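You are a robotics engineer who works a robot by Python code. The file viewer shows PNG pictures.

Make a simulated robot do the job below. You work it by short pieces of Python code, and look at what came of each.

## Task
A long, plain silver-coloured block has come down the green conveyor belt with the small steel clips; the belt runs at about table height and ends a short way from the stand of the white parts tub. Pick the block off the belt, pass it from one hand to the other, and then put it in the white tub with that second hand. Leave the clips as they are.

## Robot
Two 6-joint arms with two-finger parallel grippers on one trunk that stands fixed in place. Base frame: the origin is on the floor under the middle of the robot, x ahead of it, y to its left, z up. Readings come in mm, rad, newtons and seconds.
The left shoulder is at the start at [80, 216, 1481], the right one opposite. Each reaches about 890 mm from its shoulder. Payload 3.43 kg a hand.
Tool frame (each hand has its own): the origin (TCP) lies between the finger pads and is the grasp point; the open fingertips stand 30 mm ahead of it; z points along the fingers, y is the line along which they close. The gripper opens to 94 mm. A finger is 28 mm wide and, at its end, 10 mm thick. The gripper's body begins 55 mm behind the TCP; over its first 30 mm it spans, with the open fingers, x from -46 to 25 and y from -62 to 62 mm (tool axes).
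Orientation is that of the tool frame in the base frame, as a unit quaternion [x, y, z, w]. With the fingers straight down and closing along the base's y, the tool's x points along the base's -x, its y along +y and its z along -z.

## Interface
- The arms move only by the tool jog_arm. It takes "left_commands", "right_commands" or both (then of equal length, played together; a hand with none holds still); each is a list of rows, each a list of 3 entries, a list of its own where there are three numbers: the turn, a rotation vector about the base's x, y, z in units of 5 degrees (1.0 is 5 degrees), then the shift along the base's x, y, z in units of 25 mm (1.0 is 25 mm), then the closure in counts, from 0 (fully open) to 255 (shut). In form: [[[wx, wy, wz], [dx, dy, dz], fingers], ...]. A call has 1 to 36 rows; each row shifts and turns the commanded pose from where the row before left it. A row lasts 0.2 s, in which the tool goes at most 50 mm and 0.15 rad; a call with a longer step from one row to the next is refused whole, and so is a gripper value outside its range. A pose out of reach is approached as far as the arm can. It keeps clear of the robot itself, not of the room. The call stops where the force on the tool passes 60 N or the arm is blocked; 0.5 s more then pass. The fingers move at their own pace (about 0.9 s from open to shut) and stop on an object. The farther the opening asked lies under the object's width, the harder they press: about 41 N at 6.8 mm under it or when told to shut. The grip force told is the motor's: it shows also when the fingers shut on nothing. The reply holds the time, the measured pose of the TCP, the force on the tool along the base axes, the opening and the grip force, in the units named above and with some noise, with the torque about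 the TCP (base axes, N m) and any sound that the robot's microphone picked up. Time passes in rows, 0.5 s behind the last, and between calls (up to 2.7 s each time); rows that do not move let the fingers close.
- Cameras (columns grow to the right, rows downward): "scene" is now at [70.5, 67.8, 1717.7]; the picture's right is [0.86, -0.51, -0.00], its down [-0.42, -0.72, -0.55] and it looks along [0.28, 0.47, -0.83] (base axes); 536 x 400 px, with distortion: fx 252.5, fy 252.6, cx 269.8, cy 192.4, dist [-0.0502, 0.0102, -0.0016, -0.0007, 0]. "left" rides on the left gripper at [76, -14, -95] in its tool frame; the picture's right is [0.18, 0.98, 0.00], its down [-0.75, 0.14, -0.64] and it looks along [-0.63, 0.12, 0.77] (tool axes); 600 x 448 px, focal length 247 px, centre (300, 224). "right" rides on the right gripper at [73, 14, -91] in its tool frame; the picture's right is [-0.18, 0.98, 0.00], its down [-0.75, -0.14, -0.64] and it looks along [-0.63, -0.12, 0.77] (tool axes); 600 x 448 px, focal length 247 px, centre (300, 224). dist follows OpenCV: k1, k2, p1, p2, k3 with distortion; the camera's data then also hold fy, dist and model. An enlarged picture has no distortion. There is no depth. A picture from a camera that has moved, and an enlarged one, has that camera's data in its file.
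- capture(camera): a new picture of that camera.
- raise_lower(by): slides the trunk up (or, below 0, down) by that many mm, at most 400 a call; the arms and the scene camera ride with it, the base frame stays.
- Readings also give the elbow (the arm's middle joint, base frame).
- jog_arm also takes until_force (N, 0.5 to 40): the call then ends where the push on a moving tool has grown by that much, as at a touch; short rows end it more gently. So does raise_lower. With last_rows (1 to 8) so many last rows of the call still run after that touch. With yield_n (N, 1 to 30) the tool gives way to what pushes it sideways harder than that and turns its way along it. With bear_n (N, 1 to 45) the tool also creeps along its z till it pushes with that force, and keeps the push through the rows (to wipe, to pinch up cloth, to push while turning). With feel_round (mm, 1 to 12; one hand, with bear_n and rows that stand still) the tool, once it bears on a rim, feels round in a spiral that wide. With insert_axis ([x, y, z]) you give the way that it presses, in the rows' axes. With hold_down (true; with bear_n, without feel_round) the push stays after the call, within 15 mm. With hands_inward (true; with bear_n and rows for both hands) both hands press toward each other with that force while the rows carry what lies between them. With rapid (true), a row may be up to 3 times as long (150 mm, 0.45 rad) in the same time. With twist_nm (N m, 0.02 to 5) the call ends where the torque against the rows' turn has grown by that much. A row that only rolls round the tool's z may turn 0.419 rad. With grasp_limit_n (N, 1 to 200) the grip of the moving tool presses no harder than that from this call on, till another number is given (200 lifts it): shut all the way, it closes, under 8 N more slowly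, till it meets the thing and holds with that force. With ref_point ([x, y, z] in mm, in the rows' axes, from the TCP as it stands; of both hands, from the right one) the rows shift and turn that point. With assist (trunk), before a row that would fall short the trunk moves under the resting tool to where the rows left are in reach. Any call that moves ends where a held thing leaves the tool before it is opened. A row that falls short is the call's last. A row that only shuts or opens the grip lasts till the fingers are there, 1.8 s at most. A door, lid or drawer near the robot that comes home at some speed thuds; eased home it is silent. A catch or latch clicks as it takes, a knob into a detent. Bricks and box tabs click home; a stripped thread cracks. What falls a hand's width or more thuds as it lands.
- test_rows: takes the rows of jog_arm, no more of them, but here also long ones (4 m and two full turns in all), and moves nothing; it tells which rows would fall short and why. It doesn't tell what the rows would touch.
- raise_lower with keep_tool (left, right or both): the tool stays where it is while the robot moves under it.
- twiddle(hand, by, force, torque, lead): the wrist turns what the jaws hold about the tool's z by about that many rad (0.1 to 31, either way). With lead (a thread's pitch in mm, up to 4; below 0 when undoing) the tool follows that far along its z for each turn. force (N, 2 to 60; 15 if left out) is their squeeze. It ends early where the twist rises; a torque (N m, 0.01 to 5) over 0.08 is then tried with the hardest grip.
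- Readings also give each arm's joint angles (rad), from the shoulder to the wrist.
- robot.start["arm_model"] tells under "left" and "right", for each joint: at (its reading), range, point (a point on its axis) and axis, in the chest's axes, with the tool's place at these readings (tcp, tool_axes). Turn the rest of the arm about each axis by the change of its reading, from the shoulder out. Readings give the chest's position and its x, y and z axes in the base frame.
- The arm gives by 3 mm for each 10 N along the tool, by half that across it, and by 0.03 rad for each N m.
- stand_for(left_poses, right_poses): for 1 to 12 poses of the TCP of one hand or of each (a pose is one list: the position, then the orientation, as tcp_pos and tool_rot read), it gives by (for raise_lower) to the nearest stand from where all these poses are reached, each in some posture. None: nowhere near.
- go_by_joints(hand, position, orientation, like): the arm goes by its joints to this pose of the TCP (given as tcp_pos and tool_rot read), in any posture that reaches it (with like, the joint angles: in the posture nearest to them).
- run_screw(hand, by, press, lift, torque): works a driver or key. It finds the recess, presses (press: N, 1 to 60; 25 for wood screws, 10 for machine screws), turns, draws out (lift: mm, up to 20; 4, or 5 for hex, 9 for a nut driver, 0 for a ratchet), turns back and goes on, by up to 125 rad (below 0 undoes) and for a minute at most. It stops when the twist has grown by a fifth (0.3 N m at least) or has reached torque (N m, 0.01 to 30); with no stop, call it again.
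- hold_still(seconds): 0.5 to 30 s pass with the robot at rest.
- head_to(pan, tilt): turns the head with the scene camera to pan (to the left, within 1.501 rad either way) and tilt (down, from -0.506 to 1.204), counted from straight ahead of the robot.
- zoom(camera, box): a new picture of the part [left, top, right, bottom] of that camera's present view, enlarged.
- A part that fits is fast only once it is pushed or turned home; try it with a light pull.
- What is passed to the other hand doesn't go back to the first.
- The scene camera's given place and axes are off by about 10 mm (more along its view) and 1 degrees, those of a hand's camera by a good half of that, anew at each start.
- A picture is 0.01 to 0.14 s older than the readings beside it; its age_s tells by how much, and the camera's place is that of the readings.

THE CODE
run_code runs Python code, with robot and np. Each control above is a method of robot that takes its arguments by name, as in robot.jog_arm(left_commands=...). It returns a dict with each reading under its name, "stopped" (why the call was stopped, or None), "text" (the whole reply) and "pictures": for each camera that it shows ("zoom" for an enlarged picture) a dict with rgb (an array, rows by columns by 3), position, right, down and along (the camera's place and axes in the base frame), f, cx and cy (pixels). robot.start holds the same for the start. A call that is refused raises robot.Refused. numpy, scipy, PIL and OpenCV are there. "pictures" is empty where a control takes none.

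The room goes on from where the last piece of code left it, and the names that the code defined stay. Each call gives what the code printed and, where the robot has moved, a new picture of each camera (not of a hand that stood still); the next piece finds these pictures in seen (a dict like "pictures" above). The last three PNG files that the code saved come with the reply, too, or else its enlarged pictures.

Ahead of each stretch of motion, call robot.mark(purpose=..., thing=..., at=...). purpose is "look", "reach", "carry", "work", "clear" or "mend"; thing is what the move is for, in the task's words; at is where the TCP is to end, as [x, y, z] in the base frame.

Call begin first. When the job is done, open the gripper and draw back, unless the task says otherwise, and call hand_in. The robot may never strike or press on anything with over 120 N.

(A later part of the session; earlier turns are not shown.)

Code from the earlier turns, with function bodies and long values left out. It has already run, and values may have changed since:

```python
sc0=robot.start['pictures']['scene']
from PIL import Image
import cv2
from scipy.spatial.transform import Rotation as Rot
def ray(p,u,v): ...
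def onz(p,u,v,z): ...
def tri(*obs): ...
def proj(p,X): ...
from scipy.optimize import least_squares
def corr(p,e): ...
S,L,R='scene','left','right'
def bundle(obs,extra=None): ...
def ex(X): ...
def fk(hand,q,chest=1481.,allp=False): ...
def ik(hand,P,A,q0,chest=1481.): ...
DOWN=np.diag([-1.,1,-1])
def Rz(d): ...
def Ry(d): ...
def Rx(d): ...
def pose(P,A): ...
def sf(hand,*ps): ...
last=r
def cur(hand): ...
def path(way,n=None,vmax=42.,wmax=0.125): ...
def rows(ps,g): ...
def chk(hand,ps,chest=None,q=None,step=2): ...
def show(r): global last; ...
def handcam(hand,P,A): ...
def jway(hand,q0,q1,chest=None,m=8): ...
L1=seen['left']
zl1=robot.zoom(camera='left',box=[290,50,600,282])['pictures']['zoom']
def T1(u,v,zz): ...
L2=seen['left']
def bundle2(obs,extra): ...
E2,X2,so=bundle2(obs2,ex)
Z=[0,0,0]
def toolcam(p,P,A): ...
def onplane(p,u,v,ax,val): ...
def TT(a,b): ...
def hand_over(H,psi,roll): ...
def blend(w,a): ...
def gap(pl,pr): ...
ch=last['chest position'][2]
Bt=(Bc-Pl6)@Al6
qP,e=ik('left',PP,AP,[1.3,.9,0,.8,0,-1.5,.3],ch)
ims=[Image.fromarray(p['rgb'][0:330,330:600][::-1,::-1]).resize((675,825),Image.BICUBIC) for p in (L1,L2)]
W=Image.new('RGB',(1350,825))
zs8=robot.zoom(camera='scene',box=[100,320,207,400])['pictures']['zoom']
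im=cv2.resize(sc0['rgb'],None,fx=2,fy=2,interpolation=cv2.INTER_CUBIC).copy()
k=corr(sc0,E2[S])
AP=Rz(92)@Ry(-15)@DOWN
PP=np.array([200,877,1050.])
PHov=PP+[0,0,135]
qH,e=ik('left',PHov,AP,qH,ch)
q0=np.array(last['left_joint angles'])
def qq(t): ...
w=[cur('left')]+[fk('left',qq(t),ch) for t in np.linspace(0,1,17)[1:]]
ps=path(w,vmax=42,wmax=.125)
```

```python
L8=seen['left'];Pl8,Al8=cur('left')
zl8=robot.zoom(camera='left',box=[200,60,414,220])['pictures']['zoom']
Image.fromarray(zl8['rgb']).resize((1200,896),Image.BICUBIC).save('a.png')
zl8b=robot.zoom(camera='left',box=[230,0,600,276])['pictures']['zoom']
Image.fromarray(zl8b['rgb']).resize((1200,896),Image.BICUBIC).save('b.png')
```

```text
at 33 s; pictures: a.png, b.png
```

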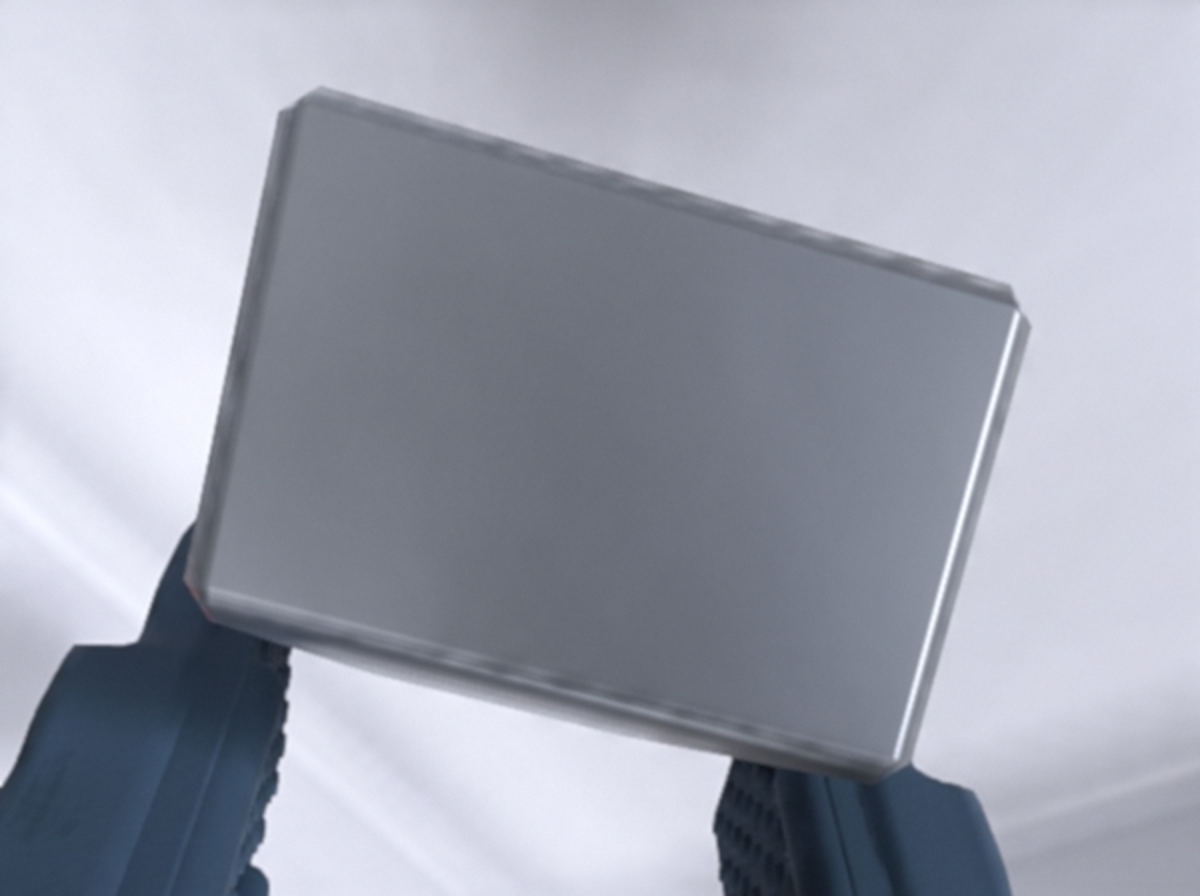

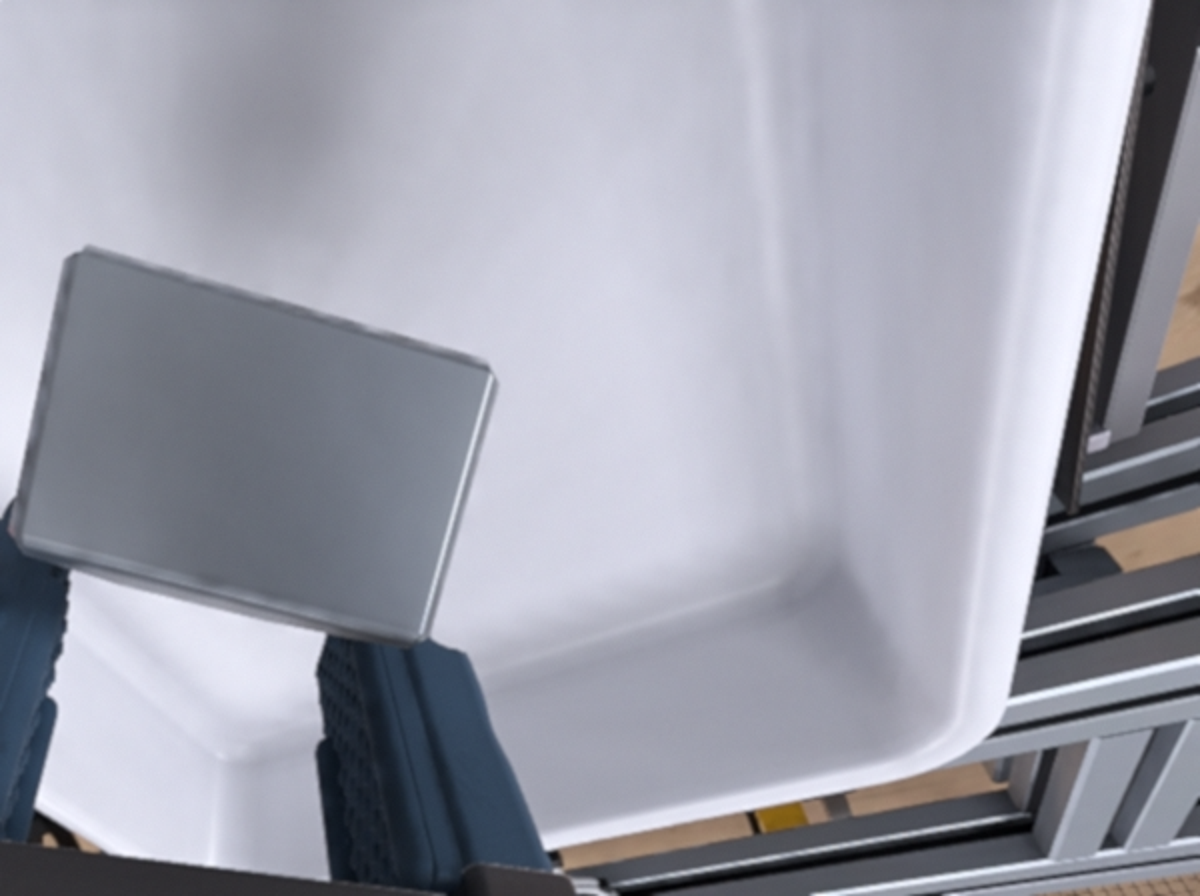

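```python
t8=toolcam(corr(zl8,E2[L]),Pl8,Al8);print(t8['position'])
def blk(v):
    a,x,y,zz=v;u=np.array([-np.cos(a),0,np.sin(a)]);n=np.array([np.sin(a),0,np.cos(a)])
    return lambda l,w,h:np.array([x,y,zz])+l*u+w*np.array([0,1,0])+h*n
def f(v):
    B=blk(v);r_=[]
    for (l,w,h),p in (((0,-21.7,13.7),(300,103)),((0,21.7,13.7),(1017,310)),((0,21.7,-13.7),(895,760)),((0,-21.7,-13.7),(209,590))):
        r_+=list(proj(t8,B(l,w,h))*2-p)
    m=proj(t8,B(141,0,-15))*2
    r_.append((m-[500,710])@np.array([-0.22,0.975]))
    return r_
so=least_squares(f,[1.,30,0,-20]);print(so.x,np.degrees(so.x[0]),so.fun)
B=blk(so.x)
for l in(0,48,142.5):
    for h in(-15,0,15):print(l,h,B(l,0,h),Pl8+Al8@B(l,0,h))
k8=corr(zl8b,E2[L]);k1=corr(zl1,E2[L]);K8=corr(L8,E2[L])
print('floor corner',tri((k8,825/2,575/2),(k1,858/2,662/2)),'rim corner',tri((k8,985/2,742/2),(k1,930/2,782/2)))
for zz in (1093,):
    print('rim left',onz(k8,1148/2,5/2,zz),onz(k8,1010/2,690/2,zz),'far',onz(k8,940/2,768/2,zz),onz(k8,545/2,850/2,zz),'right',onz(K8,2,100,zz),onz(K8,185,216,zz))
print('floor left',onz(k8,740/2,5/2,1015),onz(k8,800/2,500/2,1015),'far',onz(k8,780/2,585/2,1015),onz(k8,225/2,760/2,1015),'right',onz(K8,20,10,1015),onz(K8,190,150,1015))
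for k_ in('left_wrist_force','left_wrist_torque'):print(last[k_])
print(last['text'])
```

```text
[ 75.273 -10.599 -97.314]
[  1.01   44.304  -1.753 -16.307] 57.84399654078631 [-21.38   26.664 -11.02  -31.273  24.2   -26.761  10.254  28.841  -2.199]
0 -15 [ 31.605  -1.753 -24.29 ] [ 203.953  840.291 1201.37 ]
0 0 [ 44.304  -1.753 -16.307] [ 204.299  830.072 1190.395]
0 15 [57.003 -1.753 -8.323] [ 204.645  819.853 1179.42 ]
48 -15 [ 6.058 -1.753 16.347] [ 202.949  875.397 1168.651]
48 0 [18.757 -1.753 24.33 ] [ 203.295  865.178 1157.676]
48 15 [31.456 -1.753 32.314] [ 203.641  854.959 1146.7  ]
142.5 -15 [-44.238  -1.753  96.351] [ 200.972  944.512 1104.235]
142.5 0 [-31.539  -1.753 104.334] [ 201.318  934.293 1093.259]
142.5 15 [-18.84   -1.753 112.318] [ 201.665  924.074 1082.284]
floor corner (array([ -44.2,  950. , 1023.9]), [0.6, 0.6]) rim corner (array([ -73.3,  947.3, 1097.7]), [0.6, 0.6])
rim left [  77.392  788.723 1093.   ] [ -61.541  927.38  1093.   ] far [ -81.522  969.823 1093.   ] [  16.334 1070.994 1093.   ] right [ 418.441  921.475 1093.   ] [ 308.002 1037.952 1093.   ]
floor left [ 100.767  812.37  1015.   ] [ -17.264  927.117 1015.   ] far [ -41.941  965.169 1015.   ] [ 148.886 1159.191 1015.   ] right [ 436.897  892.667 1015.   ] [ 320.703 1006.578 1015.   ]
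[0.2, -0.2, 0.6]
[-0.05, 0.02, 0.03]
clock: 32.7
left_tcp_pos: [201.1, 877.0, 1186.0]
left_tool_rot: [0.712, -0.69, -0.092, -0.091]
left_wrist_force: [0.2, -0.2, 0.6]
left_wrist_torque: [-0.05, 0.02, 0.03]
left_gripper_width: 47.7
left_grasp_force: 40.5
left_joint angles: [1.374, 0.953, 0.0, 1.066, -0.058, -1.763, 0.209]
left_elbow: [144.0, 527.3, 1279.4]
right_tcp_pos: [578.1, 11.4, 1232.3]
right_tool_rot: [0.0, 0.707, 0.707, 0.002]
right_wrist_force: [0.7, 0.1, -0.3]
right_wrist_torque: [-0.01, -0.03, 0.0]
right_gripper_width: 94.0
right_grasp_force: 0.0
right_joint angles: [-0.044, 0.443, 0.0, 1.508, 1.555, -1.529, 0.379]
right_elbow: [268.4, -205.3, 1148.0]
left joints allow a turn about the tool's z of: [3.142, -2.793]
trunk travel left (down, up): [-792.0, 48.0]
chest position: [0.3, 1.7, 1461.0]
chest axes: [[1.0, 0.0, -0.0004], [0.0, 1.0, -0.001], [0.0004, 0.001, 1.0]]
head pan, tilt: [-0.401, 0.951]
at 33 s; pictures: none, as the robot has not moved
```

```python
P_,A_=cur('left')
robot.mark(purpose='carry',thing='silver-coloured block',at=[200,875,1065])
ps=path([(P_,A_),(P_+[-1,22,-40],A_)],n=4)
rr=rows(ps,255)+[[Z,[0,0,-5/25],255]]*8
t=robot.test_rows(left_commands=rr)['text'];print(t)
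if t.startswith('every row'):
    r=robot.jog_arm(left_commands=rr,until_force=4);show(r);print(r['text'][:400])
```

```text
every row is in reach
stopped stopped in row 12 (left hand): the force on the tool changed by as much as was asked; the commanded pose now lies on the row's line, as far along as the tool got clock 36.9 chest [-0.1, -0.2, 1460.0]
left [199.3, 898.8, 1115.1] [0.712, -0.689, -0.094, -0.095] F [-0.8, -0.2, 0.2] T [0.22, 0.1, 0.05] w 46.1 g 40.8 q [1.382, 0.976, 0.0, 0.787, -0.052, -1.499, 0.216]
right [578.5, 11.5, 1233.2] [0.0, 0.706, 0.708, 0.002] F [0.2, -0.3, 1.0] T [-0.01, -0.01, 0.0] w 94.0 g 0.0 q [-0.044, 0.443, 0.0, 1.508, 1.555, -1.529, 0.379]
clock: 36.9
left_tcp_pos: [199.3, 898.8, 1115.1]
left_tool_rot: [0.712, -0.689, -0.094, -0.095]
left_wrist_force: [-0.8, -0.2, 0.2]
left_wrist_torque: [0.22, 0.1, 0.05]
left_gripper_width: 46.1
left_grasp_force: 40.8
left_joint angles: [1.382, 0.976, 0.0, 0.787, -0.052, -1.499, 0.216]
left_elbow: [141.3, 532.2, 1286.1]
right_tcp_pos: [578.5, 11.5, 1233.2]
right_tool_rot: [0.0, 0.706, 0.708, 0.002]
at 37 s; pictures: scene, left
```

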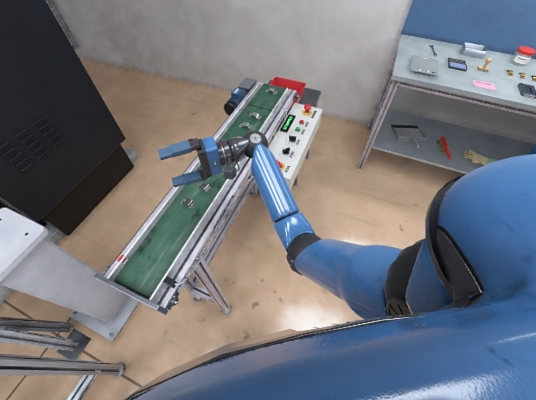

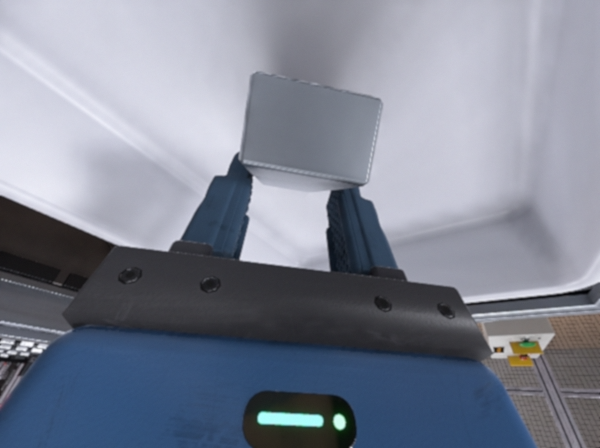

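```python
Pl9,Al9=cur('left')
zl9=robot.zoom(camera='left',box=[200,60,414,220])['pictures']['zoom']
Image.fromarray(zl9['rgb']).resize((1200,896),Image.BICUBIC).save('a.png')
```

```text
at 37 s; pictures: a.png
```

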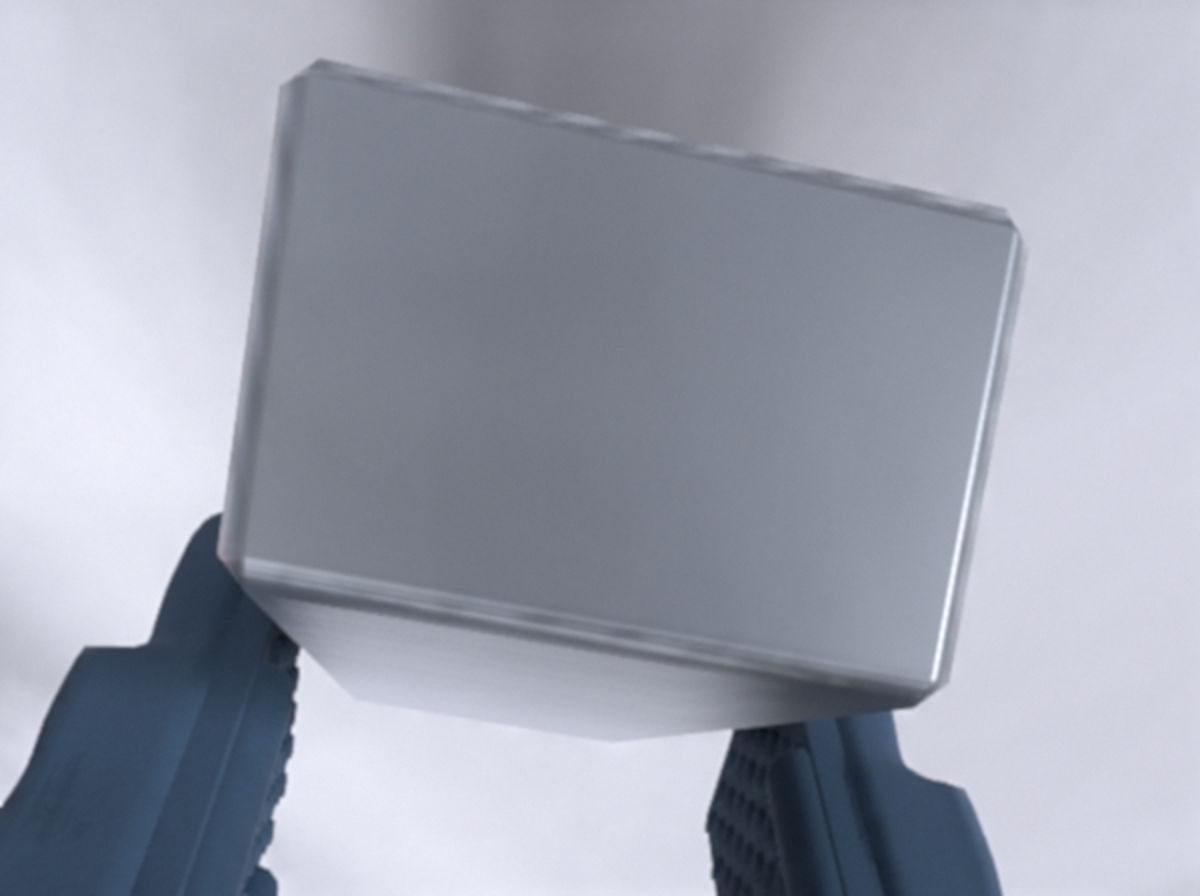

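```python
def f9(v):
    B=blk(v);r_=[]
    for (l,w,h),p in (((0,-21.7,13.7),(305,75)),((0,21.7,13.7),(1012,228)),((0,21.7,-13.7),(932,680)),((0,-21.7,-13.7),(245,560)),((141,-21.7,-15),(355,699)),((141,21.7,-15),(615,742))):
        r_+=list(proj(t8,B(l,w,h))*2-p)
    return r_
so=least_squares(f9,[1.,30,0,-20]);print(so.x,np.degrees(so.x[0]),so.fun)
B=blk(so.x)
for l in(0,48,142.5):
    for h in(-15,15):print(l,h,B(l,0,h),Pl9+Al9@B(l,0,h))
g=np.array([[x,0,zz] for x in np.arange(-13,13.1,.5) for zz in np.arange(-10,30.1,.5)])
a=so.x[0];n_=np.array([np.sin(a),0,np.cos(a)]);u_=np.array([-np.cos(a),0,np.sin(a)])
hh=(g-B(0,0,0))@n_;pv=g[np.abs(hh)<15].mean(0);print('pivot',pv,(pv-B(0,0,0))@u_,(pv-B(0,0,0))@n_,(np.abs(hh)<15).sum()/4)
edge=Pl9+Al9@B(142,0,14.5);pvw=Pl9+Al9@pv;ang=np.arcsin(-(Al9@u_)[2]);print(edge,pvw,np.degrees(ang))
ax=Al9[:,1]
arc=[(Pl9+edge+Rot.from_rotvec(-ax*t).apply(pvw-edge)-pvw,Al9) for t in np.linspace(0,ang,9)]
for p,_ in arc:print(p,'cam',p+Al9@[76,-14,-95])
print(robot.test_rows(left_commands=rows(arc,255))['text'])
```

```text
[  0.965  46.577  -1.033 -12.878] 55.30992050862441 [-1.336  5.328  1.768  1.079  3.373 -4.642 -3.091 -1.674 -2.911 -0.16   1.803 -1.187]
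0 -15 [ 34.244  -1.033 -21.415] [ 201.506  860.158 1126.685]
0 15 [58.911 -1.033 -4.341] [ 202.256  840.908 1103.687]
48 -15 [ 6.925 -1.033 18.053] [ 200.504  896.942 1095.864]
48 15 [31.593 -1.033 35.127] [ 201.254  877.693 1072.866]
142.5 -15 [-46.858  -1.033  95.755] [ 198.531  969.361 1035.186]
142.5 15 [-22.191  -1.033 112.829] [ 199.281  950.112 1012.188]
pivot [ 8.346  0.    23.122] 51.35937320395036 -10.947096134270495 157.25
[ 199.279  950.049 1012.892] [ 199.502  896.883 1090.594] 39.94835740897041
[ 199.3  898.8 1115.1] cam [ 216.037  800.836 1186.654]
[ 199.539  892.242 1110.179] cam [ 216.276  794.278 1181.733]
[ 199.766  886.137 1104.706] cam [ 216.503  788.173 1176.259]
[ 199.98   880.531 1098.721] cam [ 216.717  782.567 1170.275]
[ 200.18   875.468 1092.271] cam [ 216.917  777.504 1163.825]
[ 200.363  870.985 1085.405] cam [ 217.1    773.021 1156.958]
[ 200.528  867.116 1078.174] cam [ 217.265  769.152 1149.727]
[ 200.675  863.892 1070.633] cam [ 217.412  765.928 1142.187]
[ 200.802  861.335 1062.84 ] cam [ 217.539  763.371 1134.394]
every row is in reach
at 37 s; pictures: scene
```

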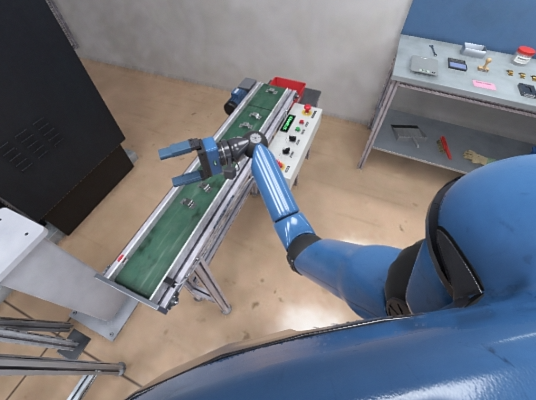

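```python
robot.mark(purpose='carry',thing='silver-coloured block',at=[201,861,1062])
rr=rows(arc,255)+[[Z,[0,0,-3/25],255]]
r=robot.jog_arm(left_commands=rr,until_force=12);show(r)
zl10=robot.zoom(camera='left',box=[150,40,470,279])['pictures']['zoom']
Image.fromarray(zl10['rgb']).resize((1200,896),Image.BICUBIC).save('a.png')
```

```text
stopped stopped in row 9 (left hand): the force on the tool changed by as much as was asked; the commanded pose now lies on the row's line, as far along as the tool got clock 40.7 chest [-0.4, -0.6, 1459.9]
left [200.1, 862.0, 1066.5] [0.71, -0.691, -0.095, -0.097] F [0.3, 0.9, 2.1] T [0.33, -0.11, -0.03] w 46.1 g 40.8 q [1.37, 0.799, 0.0, 0.977, -0.056, -1.511, 0.223]
right [577.8, 10.8, 1233.9] [0.0, 0.706, 0.708, 0.002] F [-0.5, 0.4, 0.7] T [-0.02, -0.03, 0.04] w 94.0 g 0.1 q [-0.044, 0.443, 0.0, 1.51, 1.555, -1.529, 0.38]
at 41 s; pictures: scene, left, a.png
```

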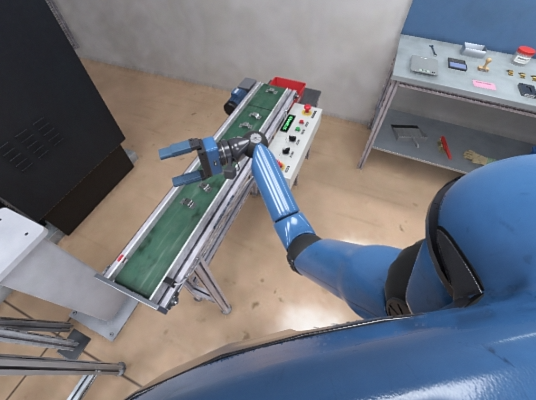

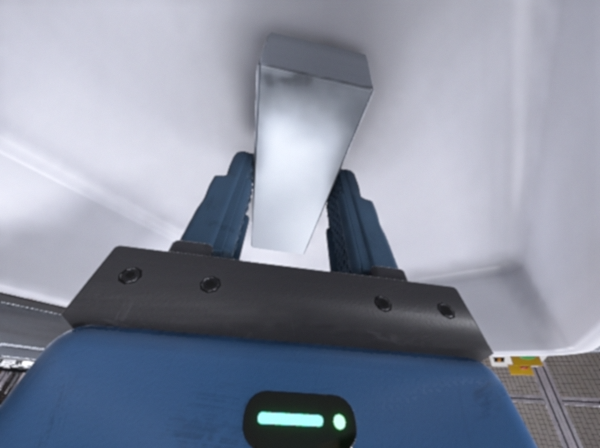

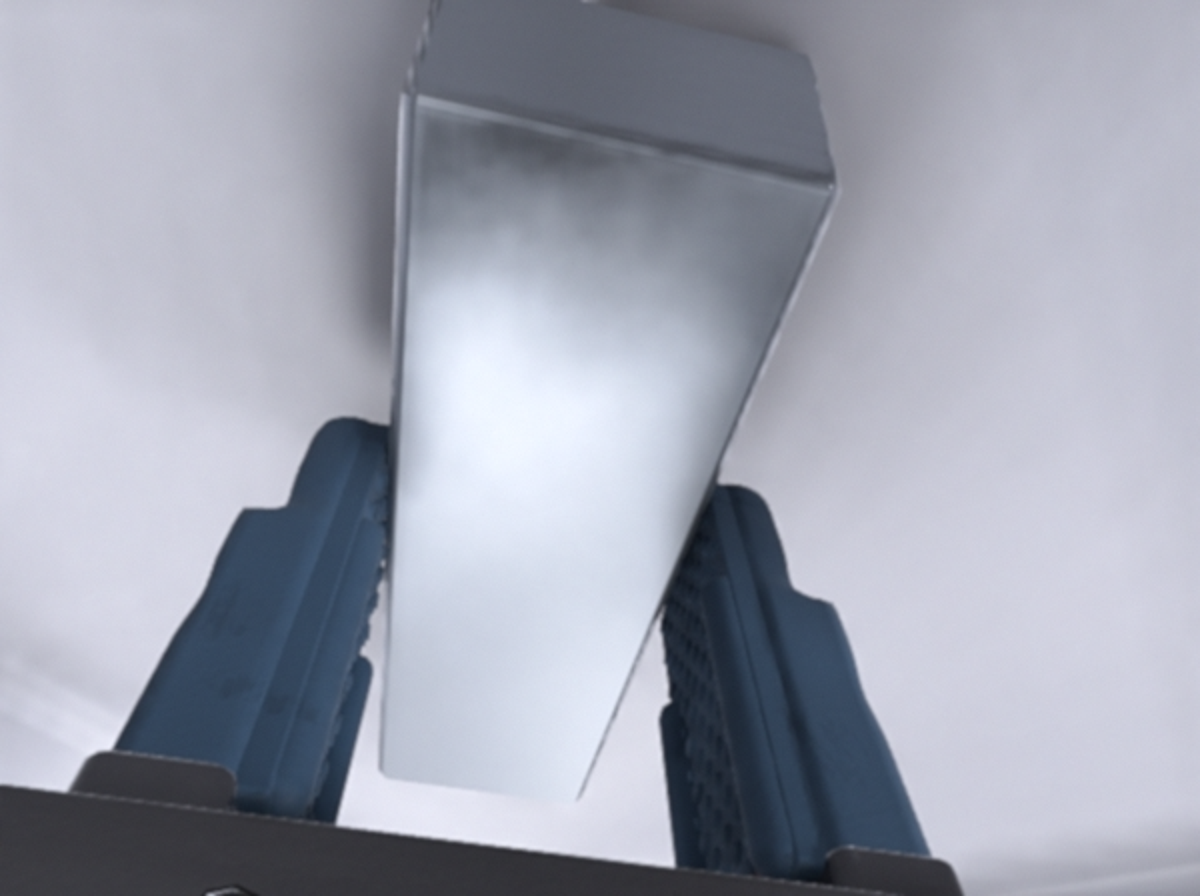

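```python
Pl10,Al10=cur('left');t10=dict(t8);t10['f'],t10['cx'],t10['cy']=zl10['f'],zl10['cx'],zl10['cy']
def f10(v):
    B=blk(v);r_=[]
    for (l,w,h),p in (((0,21.7,14.5),(806,55)),((0.7,22.3,-14.4),(832,186)),((0.7,-22.3,-14.4),(410,95)),((141,-21.7,-15),(385,777)),((141,21.7,-15),(577,801))):
        r_+=list(proj(t10,B(l,w,h))*2-p)
    return r_
so=least_squares(f10,[.3,50,0,20]);B=blk(so.x);print(so.x,so.fun)
e0,e1=Pl10+Al10@B(0,0,15),Pl10+Al10@B(142.5,0,15);print(e0,e1)
if abs(e0[2]-e1[2])<5:
    PU=Pl10+[0,-20,145]
    ps=path([(Pl10,Al10),(PU,Al10)],n=7)
    rr=[[Z,Z,0],[Z,Z,0]]+rows(ps,0)
    t=robot.test_rows(left_commands=rr)['text'];print(t)
    if t.startswith('every row'):
        robot.mark(purpose='clear',thing='silver-coloured block',at=list(PU))
        r=robot.jog_arm(left_commands=rr);show(r);print([k for k in r if 'sound' in k or 'hear' in k]);print(r['text'][-400:])
```

```text
[ 0.263 62.539 -1.003 24.801] [-1.514  2.718  2.559 -0.648 -1.668 -0.98   0.726 -1.04   0.353 -0.356]
[ 202.863  808.626 1010.801] [ 199.117  951.071 1012.096]
every row is in reach
stopped None clock 44.6 chest [-0.1, 0.3, 1460.0]
left [200.9, 841.2, 1207.3] [0.71, -0.693, -0.092, -0.089] F [0.0, 0.6, -0.5] T [0.0, 0.04, -0.01] w 93.9 g 0.1 q [1.361, 0.88, 0.0, 1.286, -0.063, -1.913, 0.206]
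right [577.5, 10.1, 1232.8] [0.0, 0.707, 0.707, 0.002] F [-0.1, 0.3, -0.2] T [0.0, 0.01, 0.04] w 94.0 g 0.1 q [-0.044, 0.445, 0.0, 1.508, 1.555, -1.529, 0.379]
[]
per_width: 94.0
right_grasp_force: 0.1
right_joint angles: [-0.044, 0.445, 0.0, 1.508, 1.555, -1.529, 0.379]
right_elbow: [268.4, -205.3, 1148.0]
left joints allow a turn about the tool's z of: [3.142, -2.793]
trunk travel left (down, up): [-792.0, 48.0]
chest position: [-0.1, 0.3, 1460.0]
chest axes: [[1.0, 0.0, -0.0002], [0.0, 1.0, -0.0002], [0.0002, 0.0002, 1.0]]
head pan, tilt: [-0.401, 0.951]
at 45 s; pictures: scene, left
```

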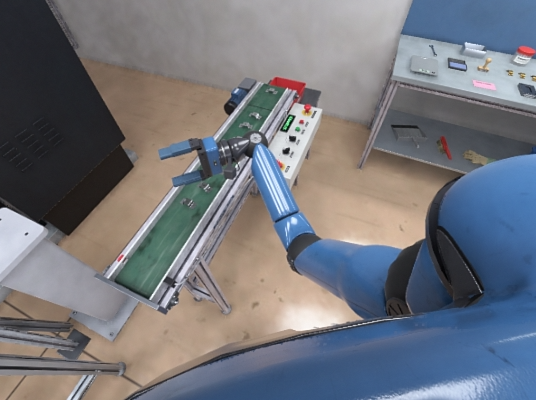

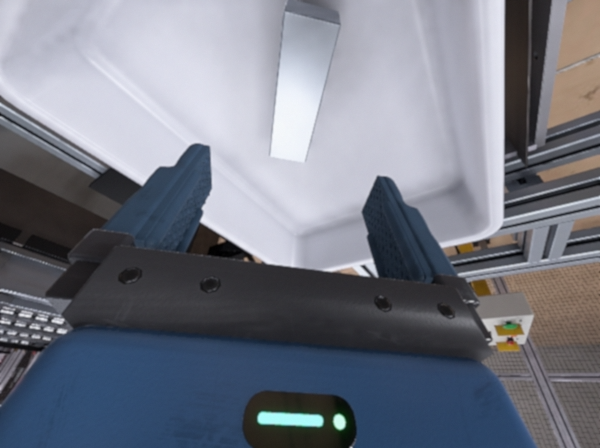

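```python
K=corr(seen['left'],E2[L])
print('block',[onz(K,*a,1042) for a in((284,11),(340,25),(305,162),(270,156))])
print('rim left',onz(K,504,3,1093),onz(K,503,215,1093),'right',onz(K,2,97,1093),onz(K,140,184,1093))
k=corr(seen['scene'],E2[S]);print([onz(k,*a,913) for a in((189,203),(206,187))],X2['c1t'],X2['c2t'])
z_=robot.zoom(camera='scene',box=[140,75,330,217])
```

```text
block [array([ 224.127,  808.952, 1042.   ]), array([ 179.787,  807.985, 1042.   ]), array([ 176.372,  948.89 , 1042.   ]), array([ 220.075,  950.196, 1042.   ])]
rim left [  99.463  764.812 1093.   ] [ -61.64   926.666 1093.   ] right [ 440.223  899.741 1093.   ] [ 359.005  982.632 1093.   ]
[array([702.174,  39.313, 913.   ]), array([751.727, -39.815, 913.   ])] [709.877  44.114 913.388] [762.227 -33.75  913.251]
at 45 s; pictures: 111_zoom.png
```

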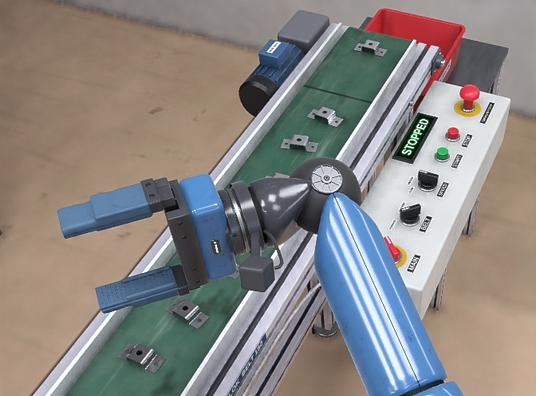

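Request:
hand_in()

```text
Handed in.
```

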